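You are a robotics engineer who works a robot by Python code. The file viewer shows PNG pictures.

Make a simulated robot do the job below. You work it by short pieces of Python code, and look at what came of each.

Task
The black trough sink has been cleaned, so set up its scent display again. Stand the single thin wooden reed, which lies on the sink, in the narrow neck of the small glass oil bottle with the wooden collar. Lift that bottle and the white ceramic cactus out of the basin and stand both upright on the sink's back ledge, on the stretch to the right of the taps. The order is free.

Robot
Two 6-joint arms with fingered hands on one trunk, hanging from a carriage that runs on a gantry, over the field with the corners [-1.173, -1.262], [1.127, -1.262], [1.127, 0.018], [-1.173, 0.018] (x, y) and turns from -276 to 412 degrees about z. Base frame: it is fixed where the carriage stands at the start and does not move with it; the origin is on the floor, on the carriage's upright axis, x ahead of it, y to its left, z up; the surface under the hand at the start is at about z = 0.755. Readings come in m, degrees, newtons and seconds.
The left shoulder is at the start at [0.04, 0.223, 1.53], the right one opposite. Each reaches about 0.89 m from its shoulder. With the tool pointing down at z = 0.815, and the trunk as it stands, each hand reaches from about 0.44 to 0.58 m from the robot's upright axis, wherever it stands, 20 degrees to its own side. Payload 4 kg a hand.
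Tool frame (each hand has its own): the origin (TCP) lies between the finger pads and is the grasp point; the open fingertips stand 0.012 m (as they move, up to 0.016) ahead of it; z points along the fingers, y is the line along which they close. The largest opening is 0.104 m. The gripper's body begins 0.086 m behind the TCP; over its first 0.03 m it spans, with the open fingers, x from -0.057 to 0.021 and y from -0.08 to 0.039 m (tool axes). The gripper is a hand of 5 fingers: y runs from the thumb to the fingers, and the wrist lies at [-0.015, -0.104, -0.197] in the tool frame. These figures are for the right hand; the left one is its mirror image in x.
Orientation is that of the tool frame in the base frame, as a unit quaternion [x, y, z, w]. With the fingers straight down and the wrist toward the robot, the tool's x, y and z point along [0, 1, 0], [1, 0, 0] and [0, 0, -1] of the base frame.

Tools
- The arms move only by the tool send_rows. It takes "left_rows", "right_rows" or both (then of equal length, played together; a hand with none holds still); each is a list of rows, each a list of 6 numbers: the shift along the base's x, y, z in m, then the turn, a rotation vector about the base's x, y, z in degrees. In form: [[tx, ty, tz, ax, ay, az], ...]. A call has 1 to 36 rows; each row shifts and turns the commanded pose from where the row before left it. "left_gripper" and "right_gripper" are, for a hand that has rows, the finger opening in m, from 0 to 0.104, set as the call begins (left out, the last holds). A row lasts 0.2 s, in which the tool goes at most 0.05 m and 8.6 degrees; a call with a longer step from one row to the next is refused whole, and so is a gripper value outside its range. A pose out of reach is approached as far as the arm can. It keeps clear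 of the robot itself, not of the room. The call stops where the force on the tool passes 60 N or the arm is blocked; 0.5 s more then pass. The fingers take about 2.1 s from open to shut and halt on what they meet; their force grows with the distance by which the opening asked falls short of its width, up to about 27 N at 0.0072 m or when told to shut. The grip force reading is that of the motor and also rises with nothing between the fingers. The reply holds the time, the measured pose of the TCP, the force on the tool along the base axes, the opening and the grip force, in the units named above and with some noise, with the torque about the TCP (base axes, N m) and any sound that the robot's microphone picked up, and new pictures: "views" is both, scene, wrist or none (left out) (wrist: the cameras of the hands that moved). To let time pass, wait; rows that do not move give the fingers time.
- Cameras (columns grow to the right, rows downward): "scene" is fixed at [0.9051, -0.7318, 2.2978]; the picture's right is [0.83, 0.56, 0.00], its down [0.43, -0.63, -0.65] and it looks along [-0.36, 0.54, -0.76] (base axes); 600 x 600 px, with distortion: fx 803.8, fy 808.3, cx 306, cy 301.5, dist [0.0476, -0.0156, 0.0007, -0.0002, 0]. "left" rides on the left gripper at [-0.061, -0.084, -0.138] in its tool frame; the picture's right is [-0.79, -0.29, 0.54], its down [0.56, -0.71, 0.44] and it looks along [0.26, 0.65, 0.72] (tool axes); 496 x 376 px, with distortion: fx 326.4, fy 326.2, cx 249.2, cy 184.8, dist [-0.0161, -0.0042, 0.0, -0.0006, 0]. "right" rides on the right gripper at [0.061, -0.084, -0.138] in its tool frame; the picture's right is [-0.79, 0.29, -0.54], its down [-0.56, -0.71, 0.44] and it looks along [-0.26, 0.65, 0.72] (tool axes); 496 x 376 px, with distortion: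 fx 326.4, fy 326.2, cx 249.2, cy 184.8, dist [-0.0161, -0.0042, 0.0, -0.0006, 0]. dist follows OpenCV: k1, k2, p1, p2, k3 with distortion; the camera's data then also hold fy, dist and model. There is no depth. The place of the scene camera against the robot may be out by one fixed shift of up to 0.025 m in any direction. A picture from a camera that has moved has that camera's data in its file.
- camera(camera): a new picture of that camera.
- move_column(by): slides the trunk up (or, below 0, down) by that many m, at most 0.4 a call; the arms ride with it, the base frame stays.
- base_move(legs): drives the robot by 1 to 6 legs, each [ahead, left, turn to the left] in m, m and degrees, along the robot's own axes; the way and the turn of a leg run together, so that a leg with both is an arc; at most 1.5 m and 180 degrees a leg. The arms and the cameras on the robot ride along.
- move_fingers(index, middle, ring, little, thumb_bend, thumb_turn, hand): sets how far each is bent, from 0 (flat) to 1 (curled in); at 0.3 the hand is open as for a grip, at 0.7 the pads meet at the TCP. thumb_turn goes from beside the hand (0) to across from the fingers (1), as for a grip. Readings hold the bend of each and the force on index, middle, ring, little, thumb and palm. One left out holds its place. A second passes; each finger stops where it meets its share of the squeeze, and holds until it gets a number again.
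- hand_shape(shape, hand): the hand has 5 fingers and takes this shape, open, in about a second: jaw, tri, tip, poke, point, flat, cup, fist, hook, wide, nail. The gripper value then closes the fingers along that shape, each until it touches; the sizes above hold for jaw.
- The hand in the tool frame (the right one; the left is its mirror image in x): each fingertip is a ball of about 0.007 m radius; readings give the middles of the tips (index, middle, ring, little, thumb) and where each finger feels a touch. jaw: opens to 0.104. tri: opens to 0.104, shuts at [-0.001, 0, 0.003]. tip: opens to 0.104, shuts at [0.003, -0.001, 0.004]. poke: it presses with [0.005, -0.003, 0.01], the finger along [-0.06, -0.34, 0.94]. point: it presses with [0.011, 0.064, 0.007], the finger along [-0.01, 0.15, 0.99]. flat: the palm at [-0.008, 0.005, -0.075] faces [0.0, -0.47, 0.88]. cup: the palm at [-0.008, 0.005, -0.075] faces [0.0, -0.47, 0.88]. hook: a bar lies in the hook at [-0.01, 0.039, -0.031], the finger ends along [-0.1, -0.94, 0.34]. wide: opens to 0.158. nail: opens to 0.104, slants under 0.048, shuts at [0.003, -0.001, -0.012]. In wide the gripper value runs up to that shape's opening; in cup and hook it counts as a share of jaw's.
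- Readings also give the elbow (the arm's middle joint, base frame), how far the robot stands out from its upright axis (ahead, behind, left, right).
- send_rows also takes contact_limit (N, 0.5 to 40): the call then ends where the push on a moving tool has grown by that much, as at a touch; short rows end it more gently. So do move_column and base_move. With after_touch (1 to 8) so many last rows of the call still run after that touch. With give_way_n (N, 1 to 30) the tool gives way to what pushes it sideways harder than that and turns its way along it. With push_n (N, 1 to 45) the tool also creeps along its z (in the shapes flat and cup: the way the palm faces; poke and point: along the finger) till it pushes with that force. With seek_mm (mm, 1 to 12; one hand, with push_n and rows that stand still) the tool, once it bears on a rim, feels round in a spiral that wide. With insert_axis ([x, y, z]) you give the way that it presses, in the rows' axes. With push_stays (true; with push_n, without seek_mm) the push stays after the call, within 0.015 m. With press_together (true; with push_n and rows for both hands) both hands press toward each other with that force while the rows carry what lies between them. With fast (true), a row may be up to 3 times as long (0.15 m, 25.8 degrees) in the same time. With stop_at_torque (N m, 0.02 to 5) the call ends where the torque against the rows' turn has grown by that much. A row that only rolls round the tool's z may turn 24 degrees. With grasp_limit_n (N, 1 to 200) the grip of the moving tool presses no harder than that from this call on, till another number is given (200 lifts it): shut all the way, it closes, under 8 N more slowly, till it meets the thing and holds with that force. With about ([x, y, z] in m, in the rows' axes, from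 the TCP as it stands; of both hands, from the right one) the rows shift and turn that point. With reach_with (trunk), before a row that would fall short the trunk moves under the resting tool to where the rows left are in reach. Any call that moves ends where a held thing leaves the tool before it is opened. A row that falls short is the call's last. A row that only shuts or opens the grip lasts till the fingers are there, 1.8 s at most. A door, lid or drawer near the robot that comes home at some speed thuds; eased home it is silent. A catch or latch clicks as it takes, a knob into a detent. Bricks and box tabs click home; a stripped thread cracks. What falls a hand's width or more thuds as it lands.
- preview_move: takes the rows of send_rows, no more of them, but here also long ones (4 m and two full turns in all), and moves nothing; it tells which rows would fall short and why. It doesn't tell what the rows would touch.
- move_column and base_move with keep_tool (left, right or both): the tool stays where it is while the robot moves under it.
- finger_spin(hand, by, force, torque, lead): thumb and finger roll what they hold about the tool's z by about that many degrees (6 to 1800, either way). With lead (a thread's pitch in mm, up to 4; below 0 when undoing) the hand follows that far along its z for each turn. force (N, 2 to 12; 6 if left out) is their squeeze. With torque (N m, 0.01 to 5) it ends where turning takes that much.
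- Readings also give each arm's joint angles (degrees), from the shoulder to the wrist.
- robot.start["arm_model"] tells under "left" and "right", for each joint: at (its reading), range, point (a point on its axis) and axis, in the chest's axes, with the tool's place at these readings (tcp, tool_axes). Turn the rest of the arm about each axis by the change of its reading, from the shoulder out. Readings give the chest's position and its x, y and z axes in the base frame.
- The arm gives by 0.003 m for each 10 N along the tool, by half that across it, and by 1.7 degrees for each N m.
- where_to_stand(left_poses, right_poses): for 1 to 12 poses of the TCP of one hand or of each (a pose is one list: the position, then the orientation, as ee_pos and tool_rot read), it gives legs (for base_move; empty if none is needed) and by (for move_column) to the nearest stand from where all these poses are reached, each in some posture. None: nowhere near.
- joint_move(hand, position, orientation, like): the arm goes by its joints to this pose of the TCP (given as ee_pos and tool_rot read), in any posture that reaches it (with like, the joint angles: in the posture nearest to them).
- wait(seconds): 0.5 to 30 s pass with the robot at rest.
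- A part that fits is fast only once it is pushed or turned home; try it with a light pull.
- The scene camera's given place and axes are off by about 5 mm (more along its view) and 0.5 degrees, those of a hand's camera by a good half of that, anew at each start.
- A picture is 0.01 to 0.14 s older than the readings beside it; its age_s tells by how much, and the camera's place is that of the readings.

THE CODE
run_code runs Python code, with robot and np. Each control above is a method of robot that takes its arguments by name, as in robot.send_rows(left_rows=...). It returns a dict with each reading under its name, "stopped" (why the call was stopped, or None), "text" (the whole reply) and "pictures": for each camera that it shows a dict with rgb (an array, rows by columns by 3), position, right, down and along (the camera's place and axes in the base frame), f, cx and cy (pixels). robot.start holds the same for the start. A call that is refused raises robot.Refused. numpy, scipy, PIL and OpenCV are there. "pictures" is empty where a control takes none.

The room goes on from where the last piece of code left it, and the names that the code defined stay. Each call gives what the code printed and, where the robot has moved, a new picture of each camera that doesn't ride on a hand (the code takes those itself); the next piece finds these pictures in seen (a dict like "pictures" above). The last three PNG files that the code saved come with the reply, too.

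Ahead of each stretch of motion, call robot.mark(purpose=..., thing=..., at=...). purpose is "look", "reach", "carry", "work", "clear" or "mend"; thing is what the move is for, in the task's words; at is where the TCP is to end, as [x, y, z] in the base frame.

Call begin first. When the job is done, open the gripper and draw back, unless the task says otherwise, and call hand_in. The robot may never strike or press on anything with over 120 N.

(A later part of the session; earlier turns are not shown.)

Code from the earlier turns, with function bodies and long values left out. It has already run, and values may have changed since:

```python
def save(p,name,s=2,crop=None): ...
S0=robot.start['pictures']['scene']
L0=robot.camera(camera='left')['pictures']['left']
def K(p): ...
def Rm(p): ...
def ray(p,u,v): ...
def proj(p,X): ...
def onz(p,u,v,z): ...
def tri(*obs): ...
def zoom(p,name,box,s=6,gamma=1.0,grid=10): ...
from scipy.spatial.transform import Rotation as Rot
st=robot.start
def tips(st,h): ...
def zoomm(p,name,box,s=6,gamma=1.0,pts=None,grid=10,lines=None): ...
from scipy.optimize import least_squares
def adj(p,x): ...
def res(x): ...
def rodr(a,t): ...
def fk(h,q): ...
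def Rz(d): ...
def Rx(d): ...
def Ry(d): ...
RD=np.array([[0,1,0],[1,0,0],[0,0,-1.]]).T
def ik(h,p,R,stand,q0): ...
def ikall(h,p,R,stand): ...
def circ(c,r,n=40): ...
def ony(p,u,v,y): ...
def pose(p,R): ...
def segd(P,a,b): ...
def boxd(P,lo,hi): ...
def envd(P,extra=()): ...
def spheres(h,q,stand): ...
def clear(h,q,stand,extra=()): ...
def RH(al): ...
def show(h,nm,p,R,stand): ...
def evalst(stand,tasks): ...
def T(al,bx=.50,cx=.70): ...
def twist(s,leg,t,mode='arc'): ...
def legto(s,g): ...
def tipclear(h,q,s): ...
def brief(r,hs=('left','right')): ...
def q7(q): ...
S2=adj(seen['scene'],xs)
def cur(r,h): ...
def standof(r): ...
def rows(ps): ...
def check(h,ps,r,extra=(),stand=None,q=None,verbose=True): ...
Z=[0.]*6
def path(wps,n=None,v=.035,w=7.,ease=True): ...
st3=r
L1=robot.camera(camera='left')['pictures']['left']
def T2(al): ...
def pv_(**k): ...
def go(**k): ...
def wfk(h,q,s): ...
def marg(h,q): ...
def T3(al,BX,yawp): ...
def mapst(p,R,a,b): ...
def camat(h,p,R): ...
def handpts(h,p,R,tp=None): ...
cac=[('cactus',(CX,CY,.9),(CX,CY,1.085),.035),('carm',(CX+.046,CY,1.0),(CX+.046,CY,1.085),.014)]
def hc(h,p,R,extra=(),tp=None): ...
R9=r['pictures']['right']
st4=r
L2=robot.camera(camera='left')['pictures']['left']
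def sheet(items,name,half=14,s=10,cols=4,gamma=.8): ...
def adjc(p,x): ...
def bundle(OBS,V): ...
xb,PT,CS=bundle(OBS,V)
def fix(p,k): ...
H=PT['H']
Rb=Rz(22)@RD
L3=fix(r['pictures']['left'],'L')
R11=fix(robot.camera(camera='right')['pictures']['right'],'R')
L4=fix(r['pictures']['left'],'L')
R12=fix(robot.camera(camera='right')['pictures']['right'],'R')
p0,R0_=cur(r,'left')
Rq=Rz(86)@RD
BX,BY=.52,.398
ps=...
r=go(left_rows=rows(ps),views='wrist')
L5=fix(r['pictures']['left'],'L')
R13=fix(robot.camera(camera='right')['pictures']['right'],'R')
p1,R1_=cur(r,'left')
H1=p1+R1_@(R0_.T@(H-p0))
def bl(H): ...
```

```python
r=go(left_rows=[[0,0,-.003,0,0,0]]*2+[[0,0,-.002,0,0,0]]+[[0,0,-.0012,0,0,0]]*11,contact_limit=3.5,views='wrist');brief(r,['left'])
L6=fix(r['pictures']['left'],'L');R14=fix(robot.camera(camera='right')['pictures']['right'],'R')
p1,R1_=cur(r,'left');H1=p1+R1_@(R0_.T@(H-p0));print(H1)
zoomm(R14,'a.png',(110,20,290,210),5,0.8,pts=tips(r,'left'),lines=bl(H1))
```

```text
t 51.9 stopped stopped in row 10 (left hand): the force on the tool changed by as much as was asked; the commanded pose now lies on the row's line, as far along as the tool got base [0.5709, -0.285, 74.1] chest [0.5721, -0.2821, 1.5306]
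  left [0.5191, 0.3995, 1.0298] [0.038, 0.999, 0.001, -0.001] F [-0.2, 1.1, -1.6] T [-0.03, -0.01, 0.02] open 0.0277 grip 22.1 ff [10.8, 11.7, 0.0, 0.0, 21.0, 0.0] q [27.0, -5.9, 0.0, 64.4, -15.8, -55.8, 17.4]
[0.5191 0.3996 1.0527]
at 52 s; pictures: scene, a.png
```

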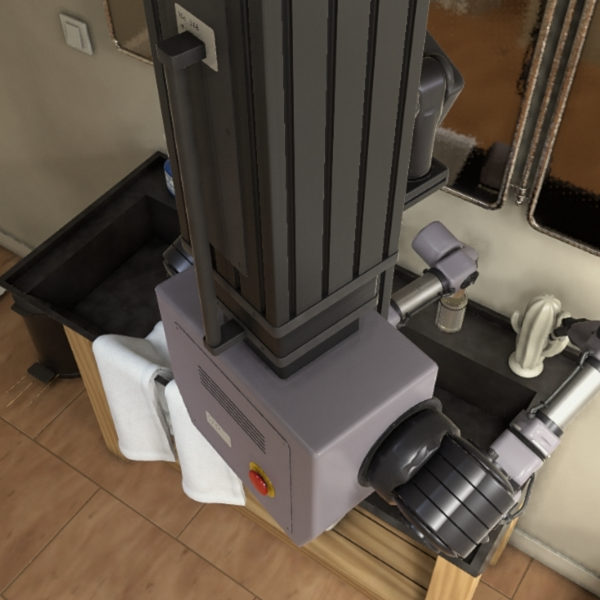

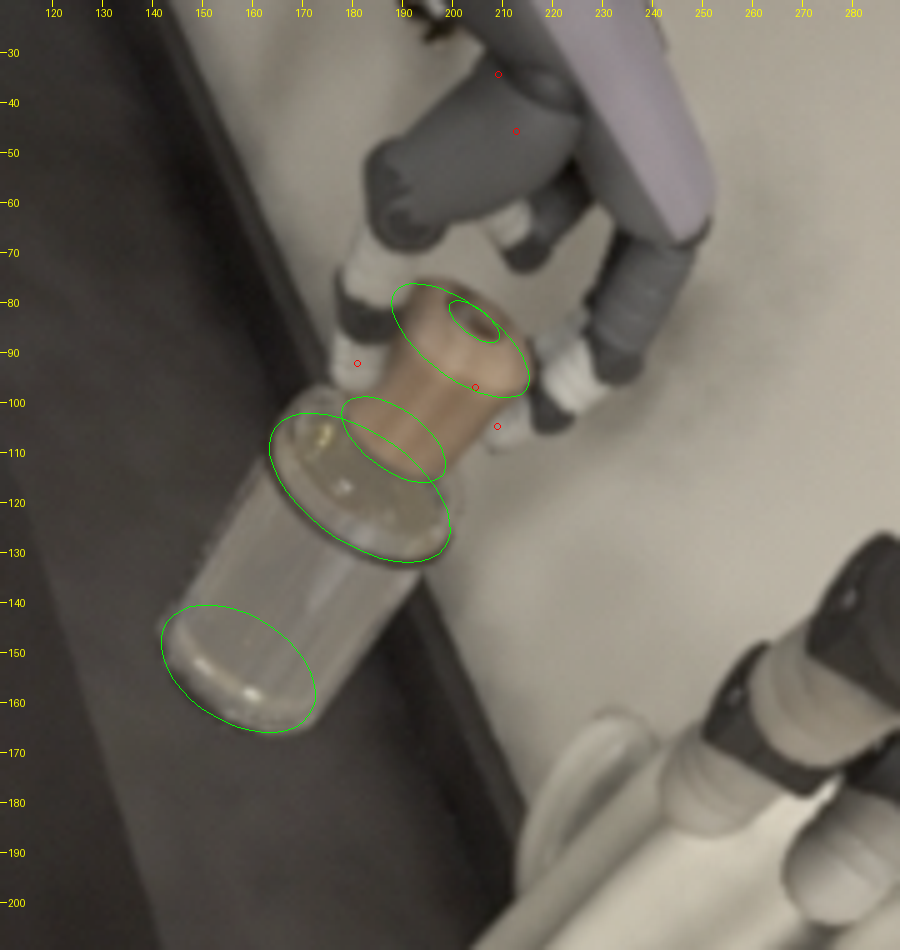

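```python
Rn_,Rf_=PT['Rn'],PT['Rf'];dr=(Rf_-Rn_);dr[2]=0;dr/=np.linalg.norm(dr)
gp=Rn_+dr*.075;yawr=np.degrees(np.arctan2(dr[1],dr[0]))-90;Rr=Rz(yawr)@RD;print(gp,yawr)
p0,R0_=cur(r,'left')
bot=[('bottle',(H1[0],H1[1],.9),(H1[0],H1[1],1.035),.024)]
ps=path([(p0,R0_),(p0+[0,-.001,.03],R0_),(p0+[-.002,-.02,.052],R0_),(p0+[-.02,-.09,.05],Rz(66)@RD),((.44,.18,.98),Rz(25)@RD),((gp[0],gp[1],.83),Rr)],v=.035,w=7)
o=check('left',ps,r,cac+bot);print([a[2] for a in o]);print(pv_(left_rows=rows(ps)));print([tuple(p.round(3).tolist()) for p,R in ps[:7]])
robot.mark(purpose='clear',thing='small glass oil bottle',at=[float(v) for v in p0+[-.002,-.02,.052]])
r=go(left_rows=[[0,0,-.0005,0,0,0],Z,Z,Z],left_gripper=.068,views='wrist');brief(r,['left'])
L7=fix(r['pictures']['left'],'L');stL7=r
zoomm(L7,'a.png',(0,0,496,376),2,0.8,grid=20,pts=tips(r,'left'),lines=bl(H1))
```

```text
[0.4078 0.1052 0.7564] 0.3250741878414516
left n 18 maxstep 0.034 6.7 err 0.0 marg [ 58.   5.  37. 111.  39.  80.] dq 10.0 clear (0.026, 'bottle', 11) end [ -4.  13.  75.  53. -67. -92.]
[(0.026, 'bottle', 11), (0.038, 'bottle', 11), (0.032, 'mirror', 12), (0.043, 'mirror', 12), (0.063, 'mirror', 12), (0.077, 'mirror', 12), (0.094, 'mirror', 12), (0.109, 'bottle', 12), (0.114, 'bottle', 12), (0.12, 'bottle', 12), (0.129, 'bottle', 12), (0.14, 'bottle', 12), (0.151, 'tapR', 12), (0.152, 'spout', 7), (0.136, 'spout', 7), (0.107, 'towel', 9), (0.08, 'towel', 9), (0.062, 'towel', 9), (0.056, 'towel', 9)]
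every row is in reach
[(0.519, 0.4, 1.03), (0.519, 0.399, 1.042), (0.519, 0.396, 1.066), (0.516, 0.37, 1.082), (0.51, 0.345, 1.081), (0.504, 0.326, 1.081), (0.498, 0.306, 1.08)]
t 54.5 stopped None base [0.5709, -0.285, 74.1] chest [0.5721, -0.282, 1.5306]
  left [0.5191, 0.3993, 1.03] [0.038, 0.999, 0.001, -0.001] F [-0.2, -0.2, -1.0] T [-0.02, 0.0, 0.01] open 0.0669 grip 0.1 ff [0.1, 0.0, 0.1, 0.1, 0.0, 0.0] q [26.9, -5.9, 0.0, 64.3, -15.9, -55.5, 17.4]
at 54 s; pictures: scene, a.png
```

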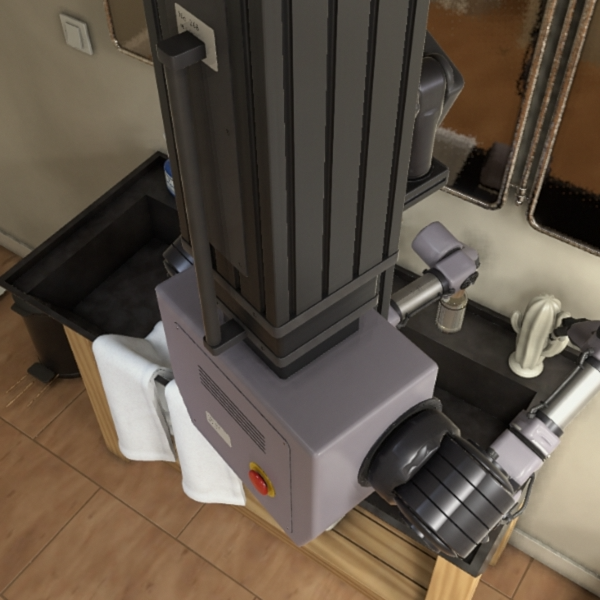

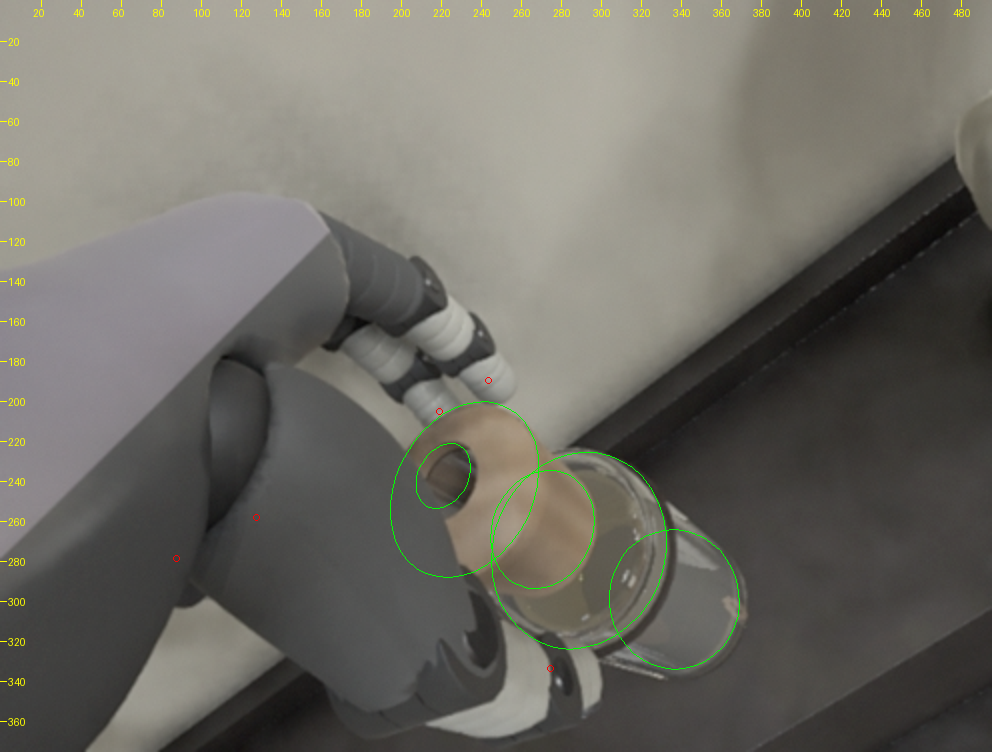

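```python
ps=path([(p0,R0_),(p0+[0,-.001,.032],R0_),(p0+[-.002,-.018,.055],R0_),(p0+[-.02,-.09,.05],Rz(66)@RD),((.44,.18,.98),Rz(25)@RD),((gp[0],gp[1],.83),Rr)],v=.033,w=7)
robot.mark(purpose='reach',thing='thin wooden reed',at=[float(gp[0]),float(gp[1]),.755])
r=go(left_rows=rows(ps));brief(r,['left'])
assert r['stopped'] is None
r=robot.hand_shape(shape='nail',hand='left');brief(r,['left']);print(r['left_fingertips'])
L8r=robot.camera(camera='left')['pictures']['left'];R15r=robot.camera(camera='right')['pictures']['right'];S5r=robot.camera(camera='scene')['pictures']['scene']
L8=fix(L8r,'L');R15=fix(R15r,'R');S5=fix(S5r,'S')
zoomm(L8,'a.png',(0,0,496,376),2,0.8,grid=20,pts=np.r_[tips(r,'left'),[Rn_,gp]])
zoomm(R15,'b.png',(0,0,300,300),3,0.8,grid=20,lines=bl(H1),pts=[Rf_])
zoomm(S5,'c.png',(420,260,490,340),12,0.8,lines=bl(H1)[:2])
```

```text
t 58.7 stopped None base [0.5709, -0.285, 74.1] chest [0.5721, -0.282, 1.5307]
  left [0.4081, 0.1061, 0.8291] [0.702, 0.712, 0.001, 0.0] F [-0.1, 0.4, 0.3] T [0.0, -0.01, -0.05] open 0.0669 grip 0.0 ff [0.0, 0.0, 0.0, 0.0, 0.0, 0.1] q [-4.4, 12.6, 0.0, 75.2, 52.9, -66.9, -91.3]
t 59.6 stopped None base [0.5709, -0.285, 74.1] chest [0.5721, -0.282, 1.5306]
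  left [0.4082, 0.1058, 0.8289] [0.702, 0.712, 0.001, 0.0] F [0.4, 0.6, 0.3] T [0.02, 0.02, -0.03] open 0.0932 grip 0.0 ff [0.0, 0.0, 0.0, 0.1, 0.0, 0.1] q [-4.5, 12.6, 0.0, 75.2, 52.8, -66.9, -91.2]
[[-0.0114, 0.0567, 0.0028], [0.0094, -0.0038, -0.0462], [0.0256, -0.007, -0.0555], [0.0422, -0.0088, -0.0612], [0.0004, -0.059, 0.0019]]
at 61 s; pictures: scene, a.png, b.png, c.png
```

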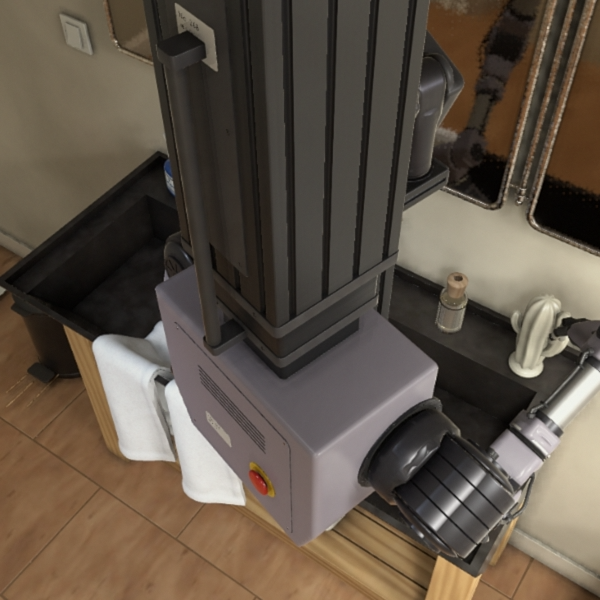

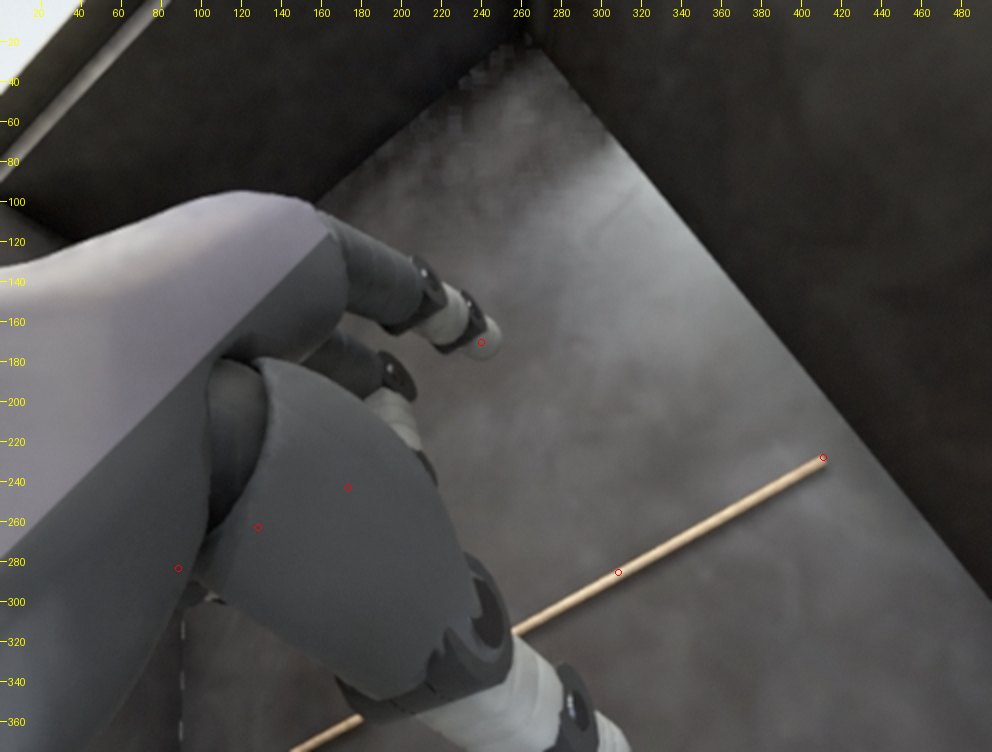

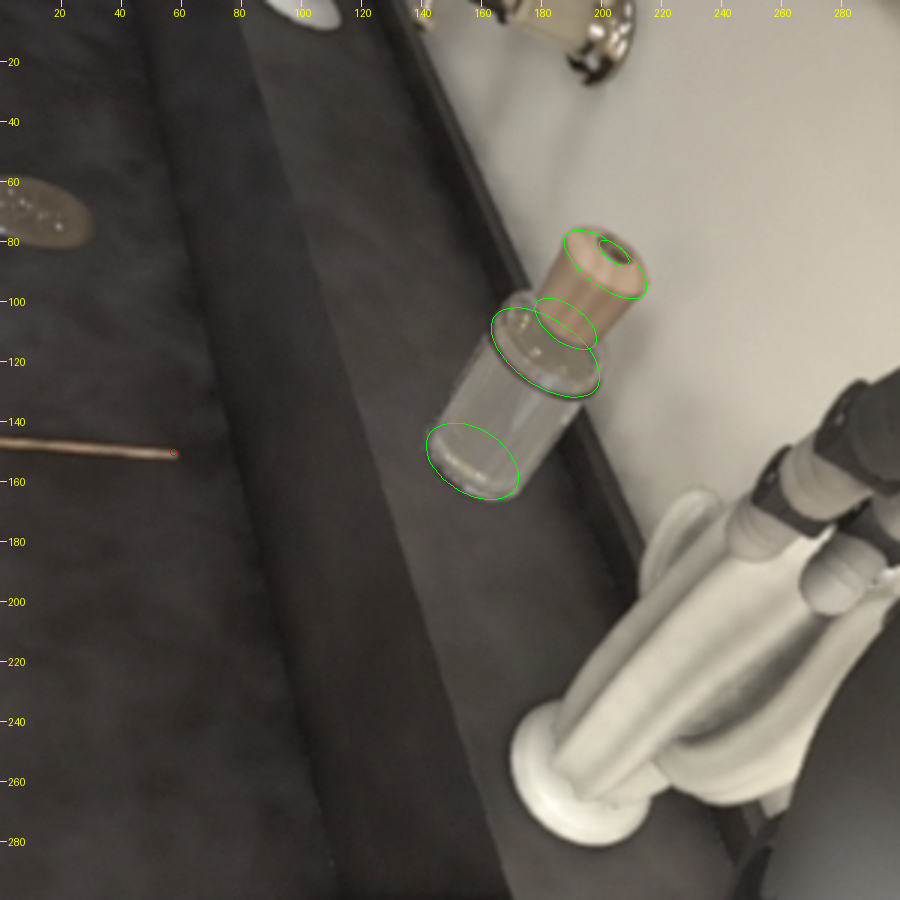

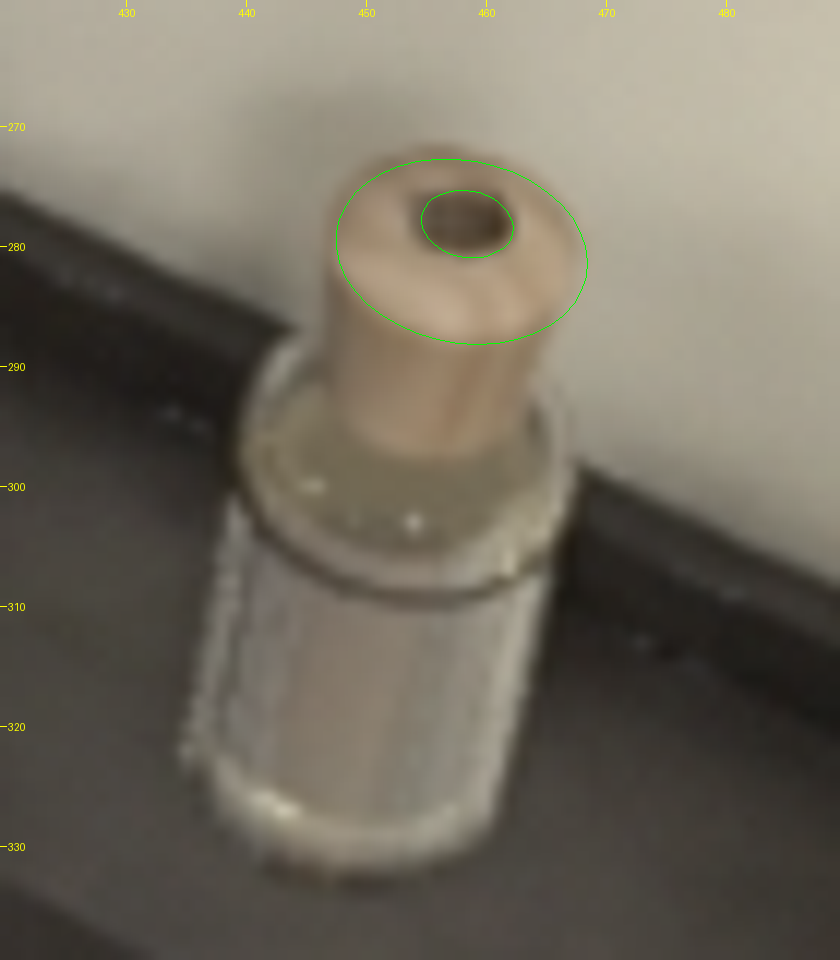

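```python
ps=path([((gp[0],gp[1],.83),Rr),((gp[0],gp[1],.773),Rr)],n=10)
r=go(left_rows=rows(ps),left_gripper=.0145,views='wrist');brief(r,['left']);print(r['left_fingertips'],r['left_bend']);print(tips(r,'left'))
L9r=r['pictures']['left'];L9=fix(L9r,'L')
zoomm(L9,'a.png',(130,100,450,376),3,0.8,grid=20,pts=np.r_[tips(r,'left'),[Rn_,gp]])
```

```text
t 65.7 stopped None base [0.5709, -0.285, 74.1] chest [0.5721, -0.2819, 1.5306]
  left [0.4088, 0.1052, 0.7734] [0.702, 0.712, 0.001, 0.0] F [-0.1, 0.0, 0.4] T [-0.01, 0.03, 0.0] open 0.014 grip 0.1 ff [0.0, 0.0, 0.0, 0.0, 0.1, 0.0] q [4.0, 10.8, 0.0, 53.5, 56.3, -59.7, -104.0]
[[-0.0072, 0.0139, -0.0122], [0.0101, -0.0041, -0.0469], [0.0254, -0.0073, -0.0548], [0.0422, -0.0088, -0.0612], [-0.0011, -0.0146, -0.0136]] [0.73, 0.93, 0.95, 0.96, 0.5, 1.0]
[[0.4228 0.0982 0.7856]
 [0.4045 0.1152 0.8203]
 [0.4011 0.1304 0.8282]
 [0.3993 0.1472 0.8346]
 [0.3942 0.1039 0.787 ]]
at 66 s; pictures: scene, a.png
```

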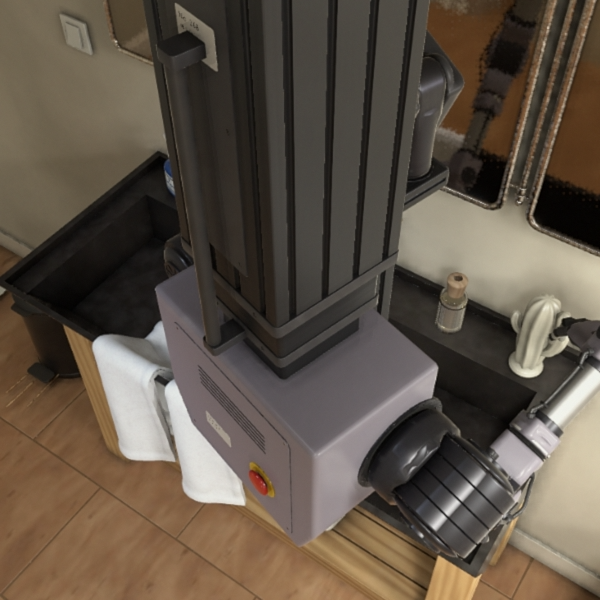

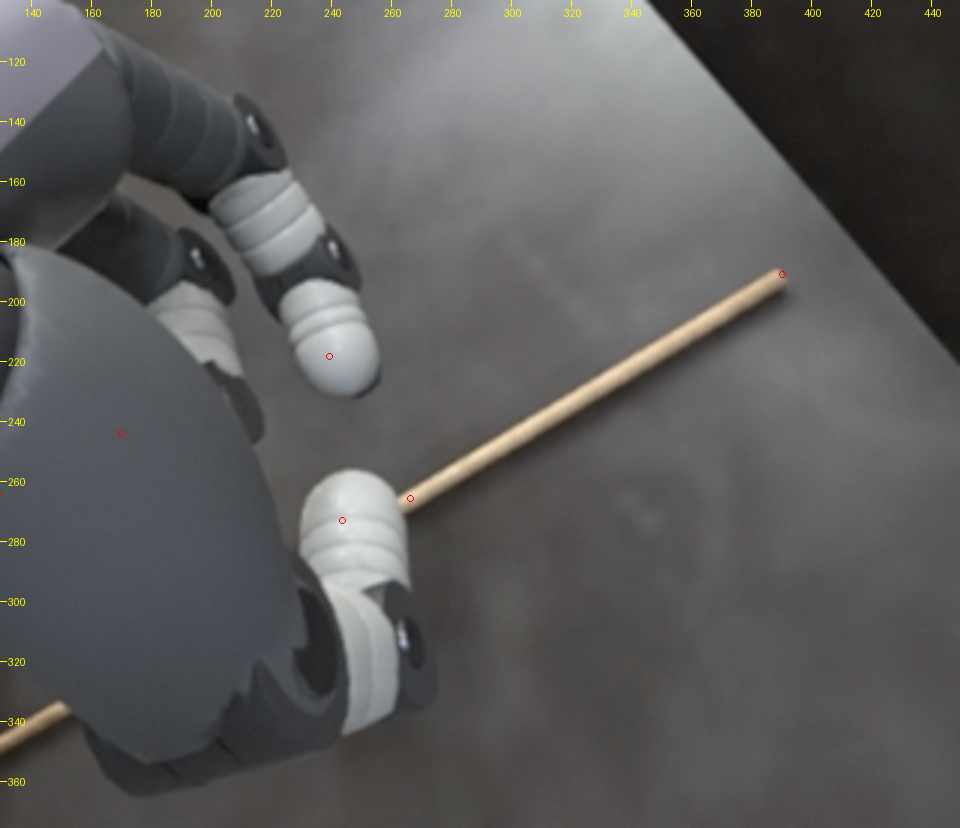

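```python
Rr2=Rz(yawr+7)@RD
ps=path([((gp[0],gp[1],.773),Rr),((gp[0]-.0004,gp[1]+.003,.7535),Rr2)],n=4)
r=go(left_rows=rows(ps));brief(r,['left'])
r=robot.send_rows(left_rows=[Z]*5,push_n=3,views='wrist');brief(r,['left']);print(r['left_fingertips'],[l for l in r['text'].split('\n') if 'touch' in l or 'push' in l]);print(tips(r,'left')[[0,4]])
L10r=r['pictures']['left'];L10=fix(L10r,'L')
zoomm(L10,'a.png',(130,100,450,376),3,0.8,grid=20,pts=np.r_[tips(r,'left'),[Rn_,gp]])
```

```text
t 66.9 stopped None base [0.5709, -0.285, 74.1] chest [0.5721, -0.282, 1.5306]
  left [0.4067, 0.1062, 0.7539] [0.658, 0.753, -0.003, 0.0] F [0.7, 0.4, 0.4] T [-0.01, 0.01, -0.04] open 0.0138 grip 0.1 ff [0.0, 0.0, 0.0, 0.1, 0.0, 0.0] q [6.5, 10.6, 0.0, 45.7, 59.7, -53.2, -104.3]
t 68.2 stopped None base [0.5709, -0.285, 74.1] chest [0.5721, -0.2819, 1.5307]
  left [0.4073, 0.1065, 0.7506] [0.658, 0.753, -0.002, 0.001] F [0.6, -0.4, 1.1] T [-0.03, -0.02, 0.02] open 0.0138 grip 0.1 ff [1.0, 0.1, 0.0, 0.0, 0.5, 0.0] q [7.9, 10.5, 0.0, 42.7, 60.6, -52.6, -106.2]
[[-0.0072, 0.0139, -0.0122], [0.0101, -0.0041, -0.0469], [0.0254, -0.0073, -0.0548], [0.0422, -0.0088, -0.0612], [-0.0011, -0.0146, -0.0136]] ['left_touch: [[-0.0073, 0.0135, -0.005], -, -, -, [-0.0051, -0.0112, -0.0051]]']
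[[0.4221 0.1013 0.7628]
 [0.393  0.1035 0.7642]]
at 68 s; pictures: scene, a.png
```

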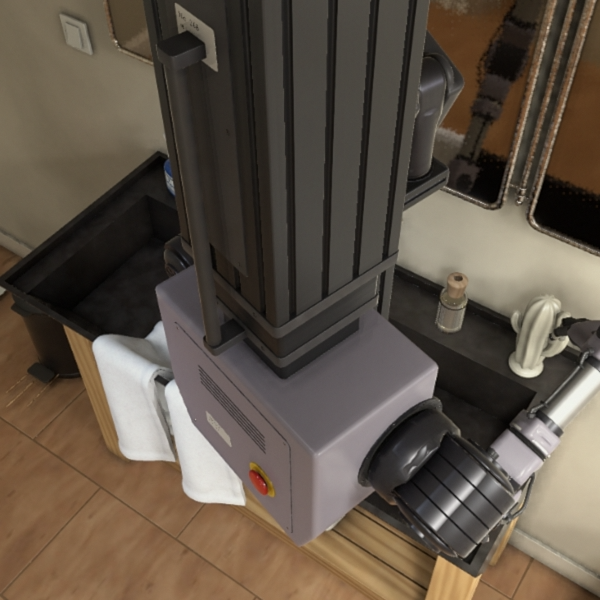

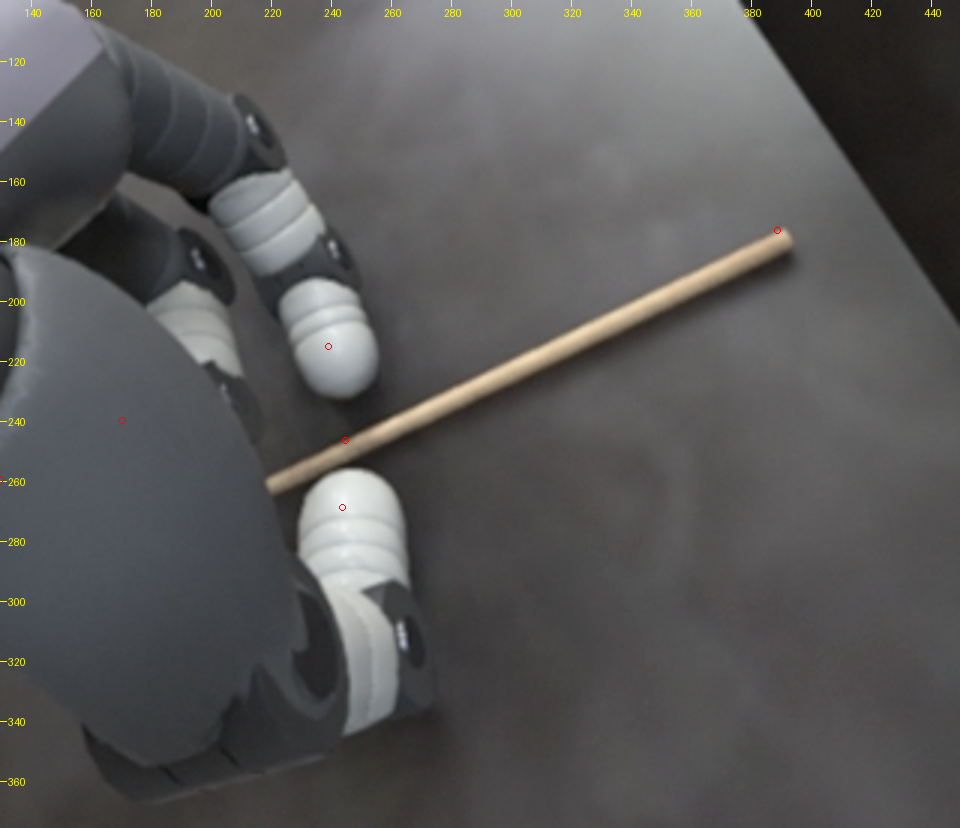

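```python
r=robot.send_rows(left_rows=[Z]*6,left_gripper=0.0,grasp_limit_n=5,push_n=3,views='wrist');brief(r,['left']);print(r['left_fingertips'],[l for l in r['text'].split('\n') if 'touch' in l or 'push' in l])
L11r=r['pictures']['left'];L11=fix(L11r,'L')
zoomm(L11,'a.png',(130,100,450,376),3,0.8,grid=20,pts=np.r_[tips(r,'left'),[Rn_,gp]])
```

```text
t 70.0 stopped None base [0.5709, -0.285, 74.1] chest [0.5721, -0.2819, 1.5307]
  left [0.4079, 0.1068, 0.7498] [0.658, 0.753, -0.003, 0.001] F [0.9, -1.0, 4.8] T [0.0, 0.0, -0.01] open 0.0001 grip 5.0 ff [7.1, 0.0, 0.0, 0.1, 5.4, 0.0] q [8.2, 10.5, 0.0, 42.1, 60.8, -52.5, -106.5]
[[-0.0058, 0.0042, -0.0123], [0.0095, -0.0042, -0.0542], [0.0258, -0.0077, -0.0616], [0.0418, -0.0091, -0.0672], [-0.0012, -0.0087, -0.0132]] ['left_touch: [[-0.0044, 0.001, -0.0062], -, -, -, [-0.0026, -0.0028, -0.0067]]']
at 70 s; pictures: scene, a.png
```

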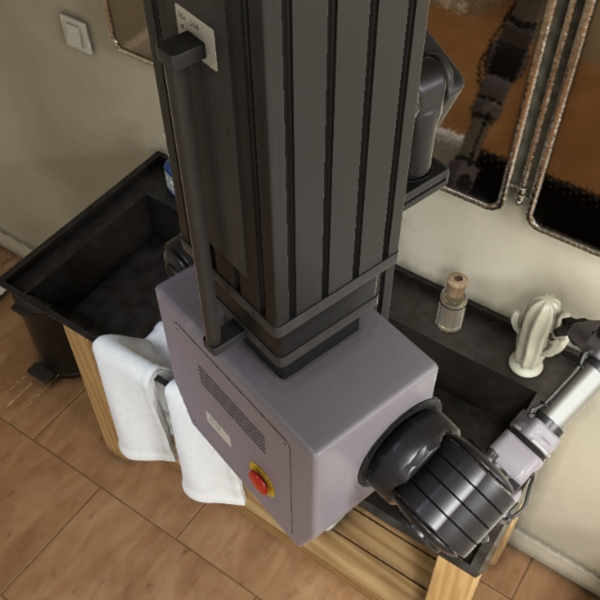

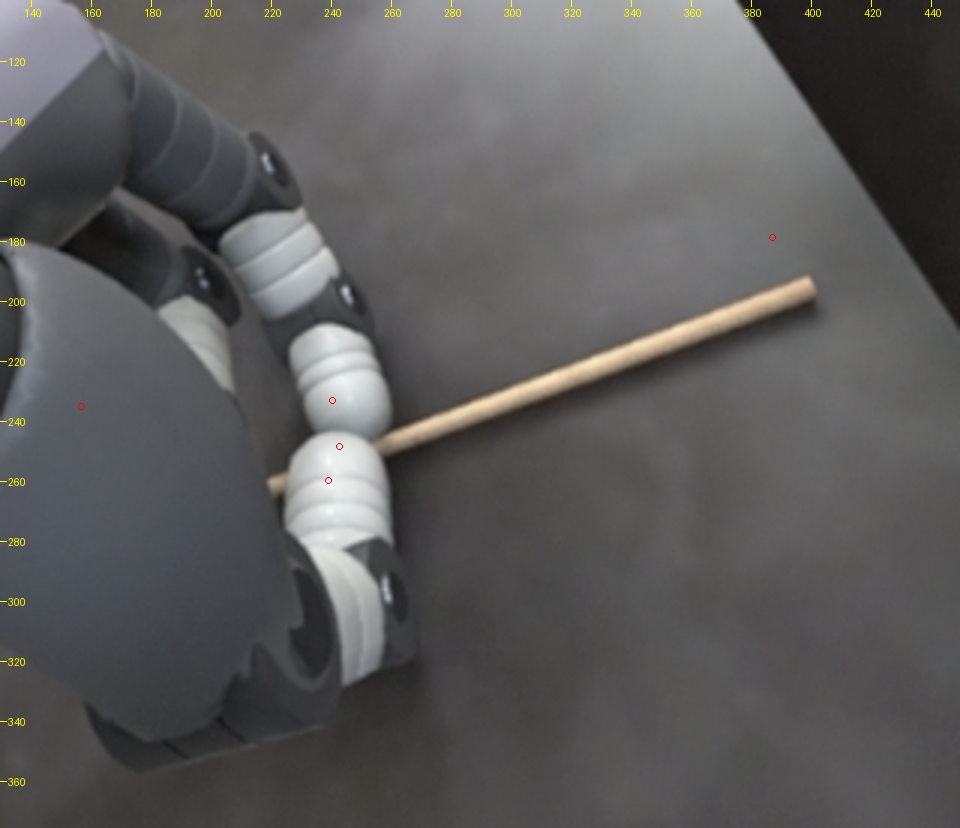

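```python
robot.mark(purpose='carry',thing='thin wooden reed',at=[.519,.40,1.26])
r=go(left_rows=[[0,0,.004,0,0,0]]+[[0,0,.008,0,0,0]]*4,views='wrist');brief(r,['left']);print(r['left_fingertips'],[l for l in r['text'].split('\n') if 'touch' in l or 'push' in l])
L12r=r['pictures']['left'];L12=fix(L12r,'L');st12=r
R16r=robot.camera(camera='right')['pictures']['right'];R16=fix(R16r,'R')
zoomm(L12,'a.png',(0,0,496,376),2,0.8,grid=20,pts=np.r_[tips(r,'left'),[Rn_,gp]])
zoomm(R16,'b.png',(0,0,300,300),3,0.8,grid=20,pts=[Rf_])
```

```text
t 71.5 stopped None base [0.5709, -0.285, 74.1] chest [0.5721, -0.282, 1.5306]
  left [0.4082, 0.1056, 0.7845] [0.658, 0.753, -0.003, 0.0] F [0.2, 0.5, 0.2] T [0.02, 0.0, 0.03] open 0.0001 grip 5.0 ff [3.6, 0.0, 0.1, 0.0, 3.9, 0.0] q [-0.3, 11.2, 0.0, 61.4, 55.4, -57.5, -94.6]
[[-0.0056, 0.0038, -0.0119], [0.0098, -0.0036, -0.0563], [0.0276, -0.0045, -0.0638], [0.0422, -0.0081, -0.0692], [-0.0012, -0.0087, -0.0132]] ['left_touch: [[-0.0021, -0.0019, -0.0073], -, -, -, [-0.0024, -0.0035, -0.0064]]']
at 71 s; pictures: scene, a.png, b.png
```

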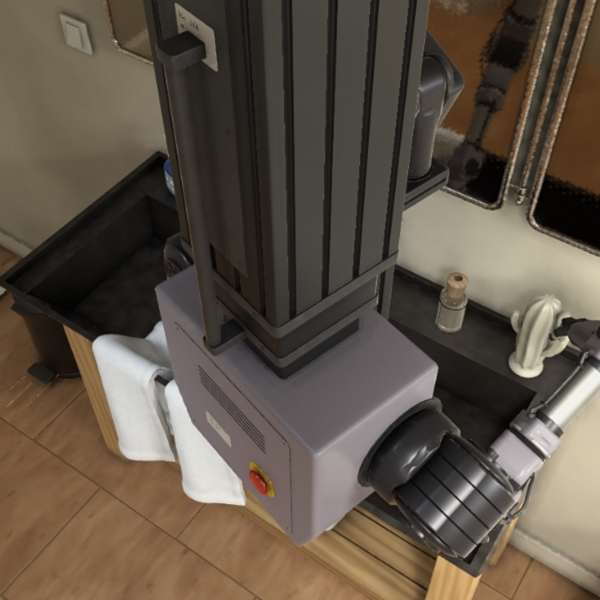

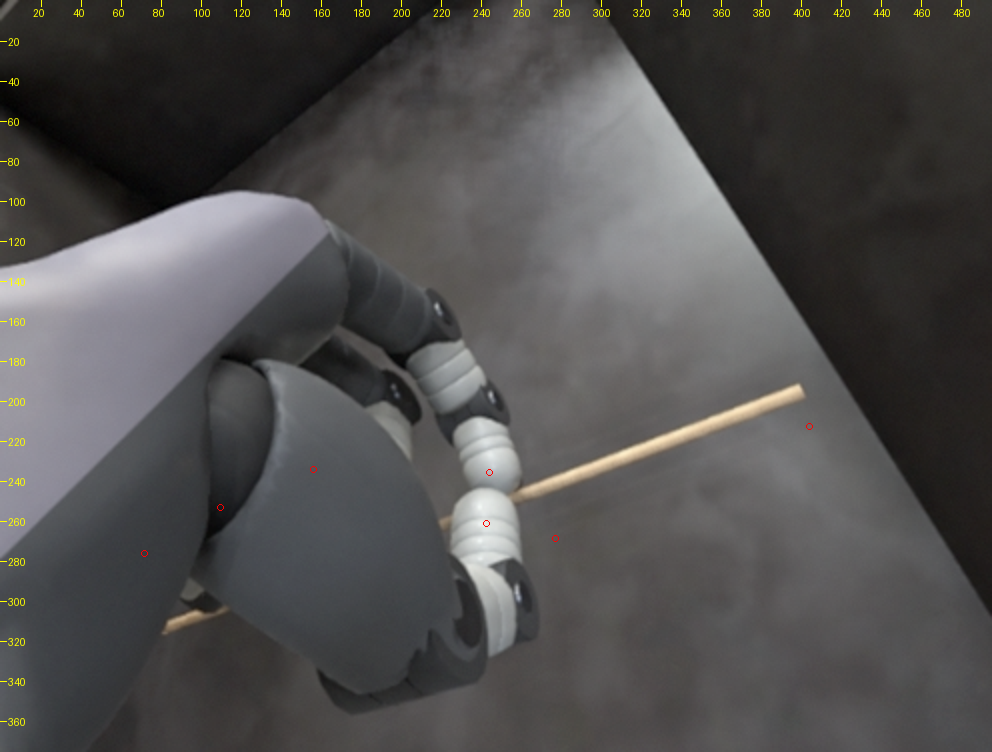

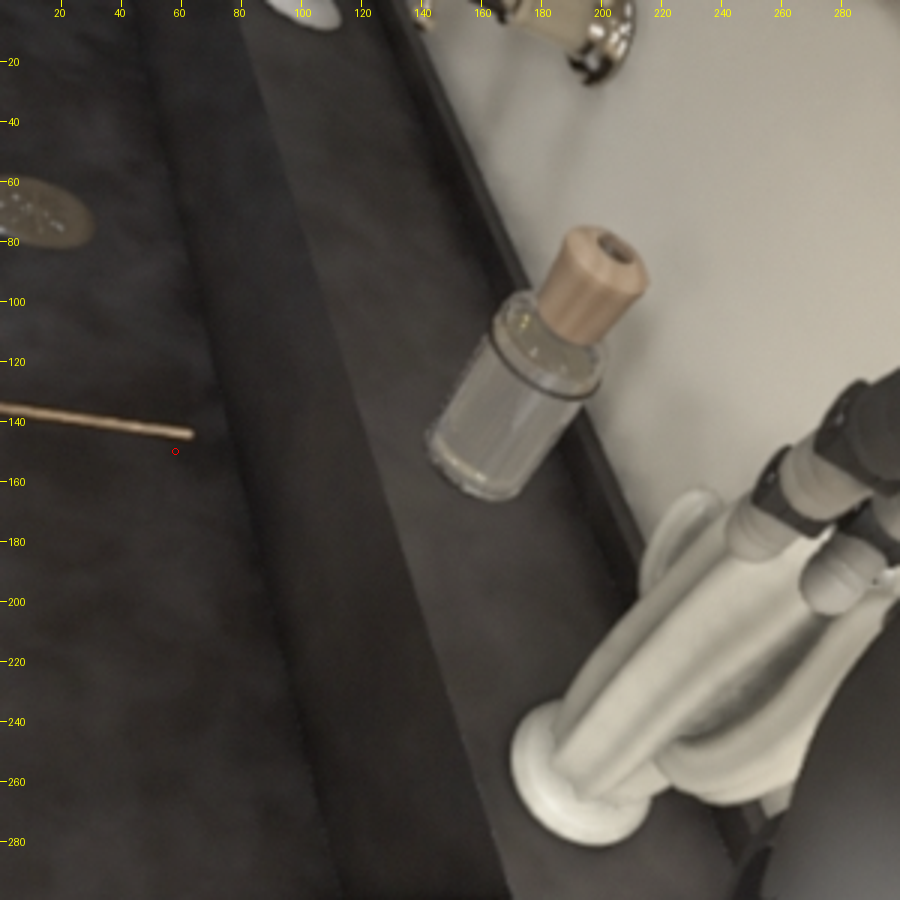

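```python
def tocam(p,r,h):
    t,Q=cur(r,h);return Q.T@(p['position']-t),Q.T@Rm(p).T
for nm,p,rr in(('L0',L0,st),('L1',L1,st3),('L2',L2,st4),('L12',L12r,st12)):
    a,b=tocam(p,rr,'left');print(nm,a,b[:,2],b[:,0],p['position'])
def reedline(p,u0,u1,guess,half=7,vert=False,step=2):
    # sub-pixel centre line of the tan reed; guess gives the other coordinate
    a=p['rgb'].astype(float);sc=a[...,0]-a[...,2];pts=[]
    for u in range(u0,u1,step):
        g=int(round(guess(u)));idx=np.arange(g-half,g+half+1)
        c=sc[u,idx] if vert else sc[idx,u]
        c=c-np.median(np.r_[c[:2],c[-2:]]);c=np.clip(c-.3*c.max(),0,None)
        if c.sum()>0: m=(c*idx).sum()/c.sum();pts.append((m,u) if vert else (u,m))
    return np.array(pts)
a=reedline(L12,265,392,lambda u:247+(u-260)*(-52/140),10);k=np.polyfit(a[:,0],a[:,1],1);print(k,np.std(np.polyval(k,a[:,0])-a[:,1]),np.polyval(k,[90,400]))
b=reedline(R16,2,60,lambda u:136+u*8/62,5);k2=np.polyfit(b[:,0],b[:,1],1);print(k2)
sheet([('near',L12,400.3,np.polyval(k,400.3)),('far',R16,63.8,np.polyval(k2,63.8)),('mid',L12,90,np.polyval(k,90)),('H',R15,204.5,82.8),('H',S5,457.7,277.9),('H',L7,223,239)],'a.png',half=16,s=10,cols=3)
```

```text
L0 [-0.0612 -0.0839 -0.1369] [0.2584 0.6471 0.7173] [-0.7877 -0.2886  0.5442] [0.1672 0.2246 1.2328]
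L1 [-0.061  -0.0846 -0.1372] [0.258  0.6471 0.7175] [-0.7899 -0.2865  0.5423] [ 0.288  -0.0536  1.2325]
L2 [-0.0609 -0.0846 -0.1375] [0.2565 0.6479 0.7172] [-0.7891 -0.2882  0.5426] [ 0.4019 -0.0594  1.2327]
L12 [-0.0615 -0.0834 -0.1382] [0.257  0.6478 0.7171] [-0.7884 -0.2887  0.5433] [0.3343 0.0341 0.9233]
[ -0.3732 343.9937] 0.09225333139688262 [310.404  194.7061]
[  0.1398 135.5058]
at 71 s; pictures: a.png
```

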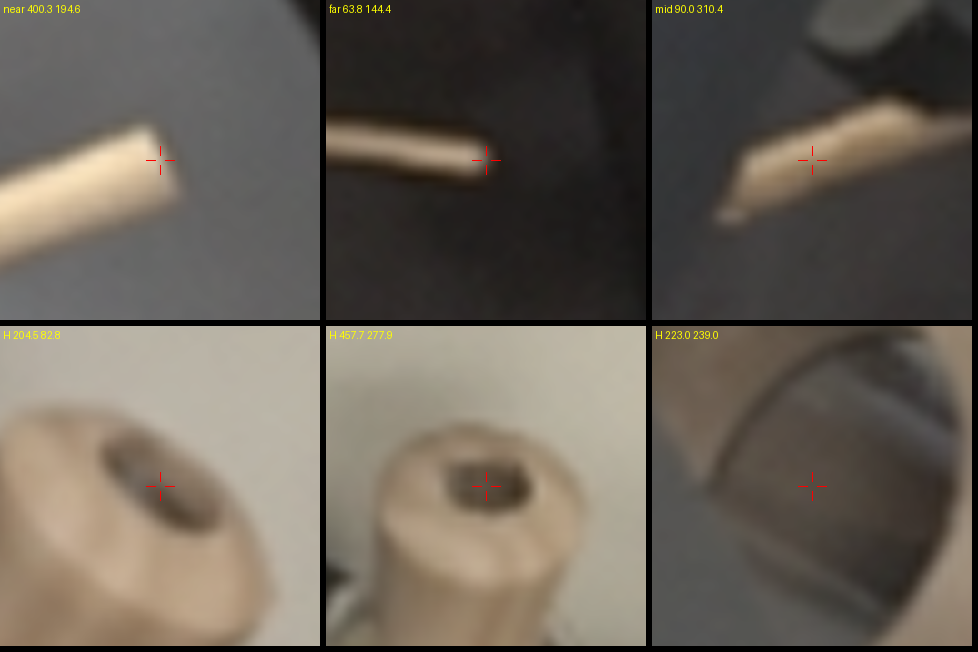

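```python
LEN=.2687
def lcam(r):
    c=dict(L0);t,Q=cur(r,'left');c['position']=t+Q@np.array([-.0611,-.0841,-.1375])
    B=np.c_[[-.7885,-.2882,.5432],[0,0,0],[.2575,.6475,.7172]];B[:,1]=np.cross(B[:,2],B[:,0]);B=Rot.from_matrix(B).as_matrix();W=Q@B
    c['right'],c['down'],c['along']=W[:,0],W[:,1],W[:,2];return fix(c,'L')
def linedist(p,A,B,uv):
    o,d=ray(p,*uv);n=np.cross(A-o,B-o);n/=np.linalg.norm(n);return (d@n)*p['f']
def solve_reed(r,obs,x0=None,pinch=(-.003,-.002,-.0065)):
    # obs: (cam,'near'|'far'|'line',(u,v),sigma); result: near, far end in the tool frame
    t,Q=cur(r,'left');pinch=np.array(pinch)
    def f(x):
        A=t+Q@x[:3];B=t+Q@x[3:];e=[]
        for c,kd,uv,sg in obs:
            if kd=='line': e.append(linedist(c,A,B,uv)/sg)
            else: e+=list((proj(c,A if kd=='near' else B)[0]-uv)/sg)
        d=(x[3:]-x[:3]);L_=np.linalg.norm(d);d=d/L_;w=pinch-x[:3]
        return np.r_[e,(L_-LEN)/.0007,(w-d*(w@d))/.001]
    s_=least_squares(f,np.array([-.075,-.018,-.0065,.19,.04,0]) if x0 is None else x0,x_scale=.01)
    sd=np.sqrt(np.diag(np.linalg.inv(s_.jac.T@s_.jac)))
    print('near',s_.x[:3],'far',s_.x[3:],'sd',sd[3:],'res',s_.fun.round(1));print('  world far',t+Q@s_.x[3:],'dir',Q@(s_.x[3:]-s_.x[:3])/LEN);return s_.x
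c12=lcam(st12)
xr=solve_reed(st12,[(c12,'near',(400.3,195.3),1.),(c12,'line',(270,243.9),1.),(c12,'line',(90,311),1.),(R16,'far',(63.8,144.4),.6),(R16,'line',(2,135.8),.6)])
H2,e_=tri((R15,204.6,82.7),(S5,457.8,277.8),(lcam(stL7),225,238));print(H2,e_,H1)
```

```text
near [-0.0745 -0.0185 -0.0054] far [ 0.1885  0.0387 -0.0073] sd [0.0006 0.0008 0.0012] res [-0.4 -0.  -0.1 -0.5 -0.9 -0.1  0.2  0.6 -0.2  0.9 -0.6]
  world far [0.4214 0.2976 0.7909] dir [0.0798 0.9985 0.0023]
[0.519  0.3988 1.0539] [0.0006473306348010988, 0.0011216201688732704, 0.0012720178284038916] [0.5191 0.3996 1.0527]
at 71 s; pictures: none, as the robot has not moved
```

```python
def yz(p,u,v):
    o,d=ray(p,u,v);return o[1:],d[1:]
def inter(a,b):
    t=np.linalg.solve(np.c_[a[1],-b[1]],b[0]-a[0]);return a[0]+t[0]*a[1]
Sx=fix(S0,'S');R9f=fix(R9,'R')
zoom(R9,'a.png',(310,0,496,130),5,.9,10);zoom(S2,'b.png',(400,150,560,240),6,.9,10)
for uv in[(338,5),(385,75)]: print(inter(yz(Sx,440,186.5),yz(R9f,*uv)))
def Rins(al,xr):
    d=(xr[3:]-xr[:3]);d/=np.linalg.norm(d)
    A=Rot.align_vectors([[1,0,0]],[d])[0].as_matrix();return RH(al)@A
def reedclear(p,R,xr,extra):
    P=p+(xr[:3]+np.linspace(0,1,12)[:,None]*(xr[3:]-xr[:3]))@R.T;D=envd(P,extra);D['floor']=P[:,2]-.755;k=min(D,key=lambda n:D[n].min());return round(float(D[k].min()),3),k
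from scipy.spatial.transform import Slerp
p0,R0_=cur(r,'left')
bot=[('bottle',(H2[0],H2[1],.9),(H2[0],H2[1],1.03),.024)]
for al in(22,28):
    Ri=Rins(al,xr);pe=H2+[0,0,.02]-Ri@xr[3:];sl=Slerp([0,1],Rot.from_matrix([R0_,Ri]));RS=lambda t:sl(t).as_matrix()
    ps=path([(p0,R0_),(p0+[0,0,.08],RS(.03)),((.42,.125,1.02),RS(.3)),((.45,.2,1.19),RS(.68)),((.49,.31,1.27),RS(.94)),(pe,Ri)],v=.032,w=6.5)
    print(al,pe,np.degrees(Rot.from_matrix(Ri@R0_.T).magnitude()));o=check('left',ps,r,cac+bot)
    print([reedclear(p,R,xr,cac+bot) for p,R in ps]);print([a[0].round().astype(int).tolist() for a in o][::2])
    ps2=path([(pe,Ri),(pe-[0,0,.17],Ri)],n=8,ease=False);o2=check('left',ps2,r,cac,q=o[-1][0]);print([a[0].round().astype(int).tolist() for a in o2][::2])
    print(pv_(left_rows=rows(ps+ps2[2::2])))
```

```text
[0.4364 1.2348]
[0.4437 1.2281]
22 [0.5237 0.4031 1.2663] 136.57130308960237
left n 28 maxstep 0.031 6.3 err 0.0 marg [43. 20. 19. 49. 48. 77.] dq 18.0 clear (0.038, 'mirror', 11) end [ 11.   9. 103.  34. -33.  77.]
[(0.035, 'floor'), (0.046, 'floor'), (0.046, 'ledge'), (0.046, 'ledge'), (0.046, 'ledge'), (0.045, 'ledge'), (0.048, 'ledge'), (0.054, 'ledge'), (0.061, 'ledge'), (0.069, 'ledge'), (0.079, 'ledge'), (0.089, 'ledge'), (0.098, 'tapR'), (0.094, 'tapR'), (0.092, 'tapR'), (0.091, 'tapR'), (0.091, 'tapR'), (0.092, 'tapR'), (0.095, 'tapR'), (0.098, 'tapR'), (0.104, 'tapR'), (0.111, 'tapR'), (0.12, 'bottle'), (0.103, 'bottle'), (0.079, 'bottle'), (0.054, 'bottle'), (0.033, 'bottle'), (0.022, 'bottle'), (0.02, 'bottle')]
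[[0, 11, 61, 55, -57, -95], [-5, 12, 73, 54, -61, -87], [-10, 16, 89, 57, -66, -74], [-14, 23, 98, 67, -66, -60], [-16, 30, 103, 78, -61, -49], [-18, 36, 106, 90, -54, -40], [-20, 43, 110, 101, -45, -32], [-22, 48, 113, 110, -36, -25], [-23, 52, 116, 115, -27, -15], [-23, 51, 121, 105, -19, 6], [-20, 42, 124, 74, -19, 40], [-14, 31, 124, 53, -24, 64], [-5, 19, 119, 40, -31, 76], [5, 11, 109, 35, -33, 78], [11, 9, 103, 34, -33, 77]]
left n 8 maxstep 0.021 0.0 err 0.0 marg [75. 20. 41. 78. 82. 95.] dq 12.0 clear (0.038, 'mirror', 11) end [ 12.  11.  76.  86. -19.  23.]
[[11, 9, 103, 34, -33, 77], [9, 9, 98, 41, -28, 70], [9, 9, 92, 50, -23, 59], [10, 10, 85, 64, -20, 45], [12, 11, 76, 86, -19, 23]]
every row is in reach
28 [0.5232 0.4036 1.2663] 140.49162128742213
left n 28 maxstep 0.031 6.4 err 0.0 marg [41. 15. 18. 48. 49. 77.] dq 20.0 clear (0.04, 'towel', 9) end [ 10.   4. 103.  21. -31.  85.]
[(0.035, 'floor'), (0.046, 'ledge'), (0.046, 'ledge'), (0.046, 'ledge'), (0.046, 'ledge'), (0.045, 'ledge'), (0.049, 'ledge'), (0.056, 'ledge'), (0.063, 'ledge'), (0.072, 'ledge'), (0.081, 'ledge'), (0.091, 'ledge'), (0.096, 'tapR'), (0.092, 'tapR'), (0.091, 'tapR'), (0.09, 'tapR'), (0.09, 'tapR'), (0.092, 'tapR'), (0.094, 'tapR'), (0.098, 'tapR'), (0.103, 'tapR'), (0.11, 'tapR'), (0.119, 'tapR'), (0.106, 'bottle'), (0.081, 'bottle'), (0.056, 'bottle'), (0.033, 'bottle'), (0.022, 'bottle'), (0.02, 'bottle')]
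[[0, 11, 61, 55, -57, -95], [-5, 12, 73, 54, -61, -87], [-11, 17, 89, 57, -66, -74], [-14, 24, 98, 68, -65, -60], [-17, 30, 103, 80, -59, -50], [-20, 37, 107, 91, -51, -41], [-22, 43, 111, 102, -41, -33], [-24, 49, 114, 112, -32, -27], [-25, 52, 117, 116, -22, -18], [-25, 48, 123, 95, -14, 12], [-22, 36, 125, 61, -18, 48], [-16, 25, 125, 41, -24, 70], [-6, 13, 120, 28, -31, 81], [4, 6, 110, 22, -32, 84], [10, 4, 103, 21, -31, 85]]
left n 8 maxstep 0.021 0.0 err 0.0 marg [74. 15. 41. 92. 84. 87.] dq 14.0 clear (0.045, 'mirror', 11) end [ 10.   7.  78.  72. -12.  35.]
[[10, 4, 103, 21, -31, 85], [8, 4, 98, 26, -25, 79], [8, 4, 92, 34, -19, 71], [8, 5, 86, 47, -15, 58], [10, 7, 78, 72, -12, 35]]
every row is in reach
at 71 s; pictures: scene, a.png, b.png
```

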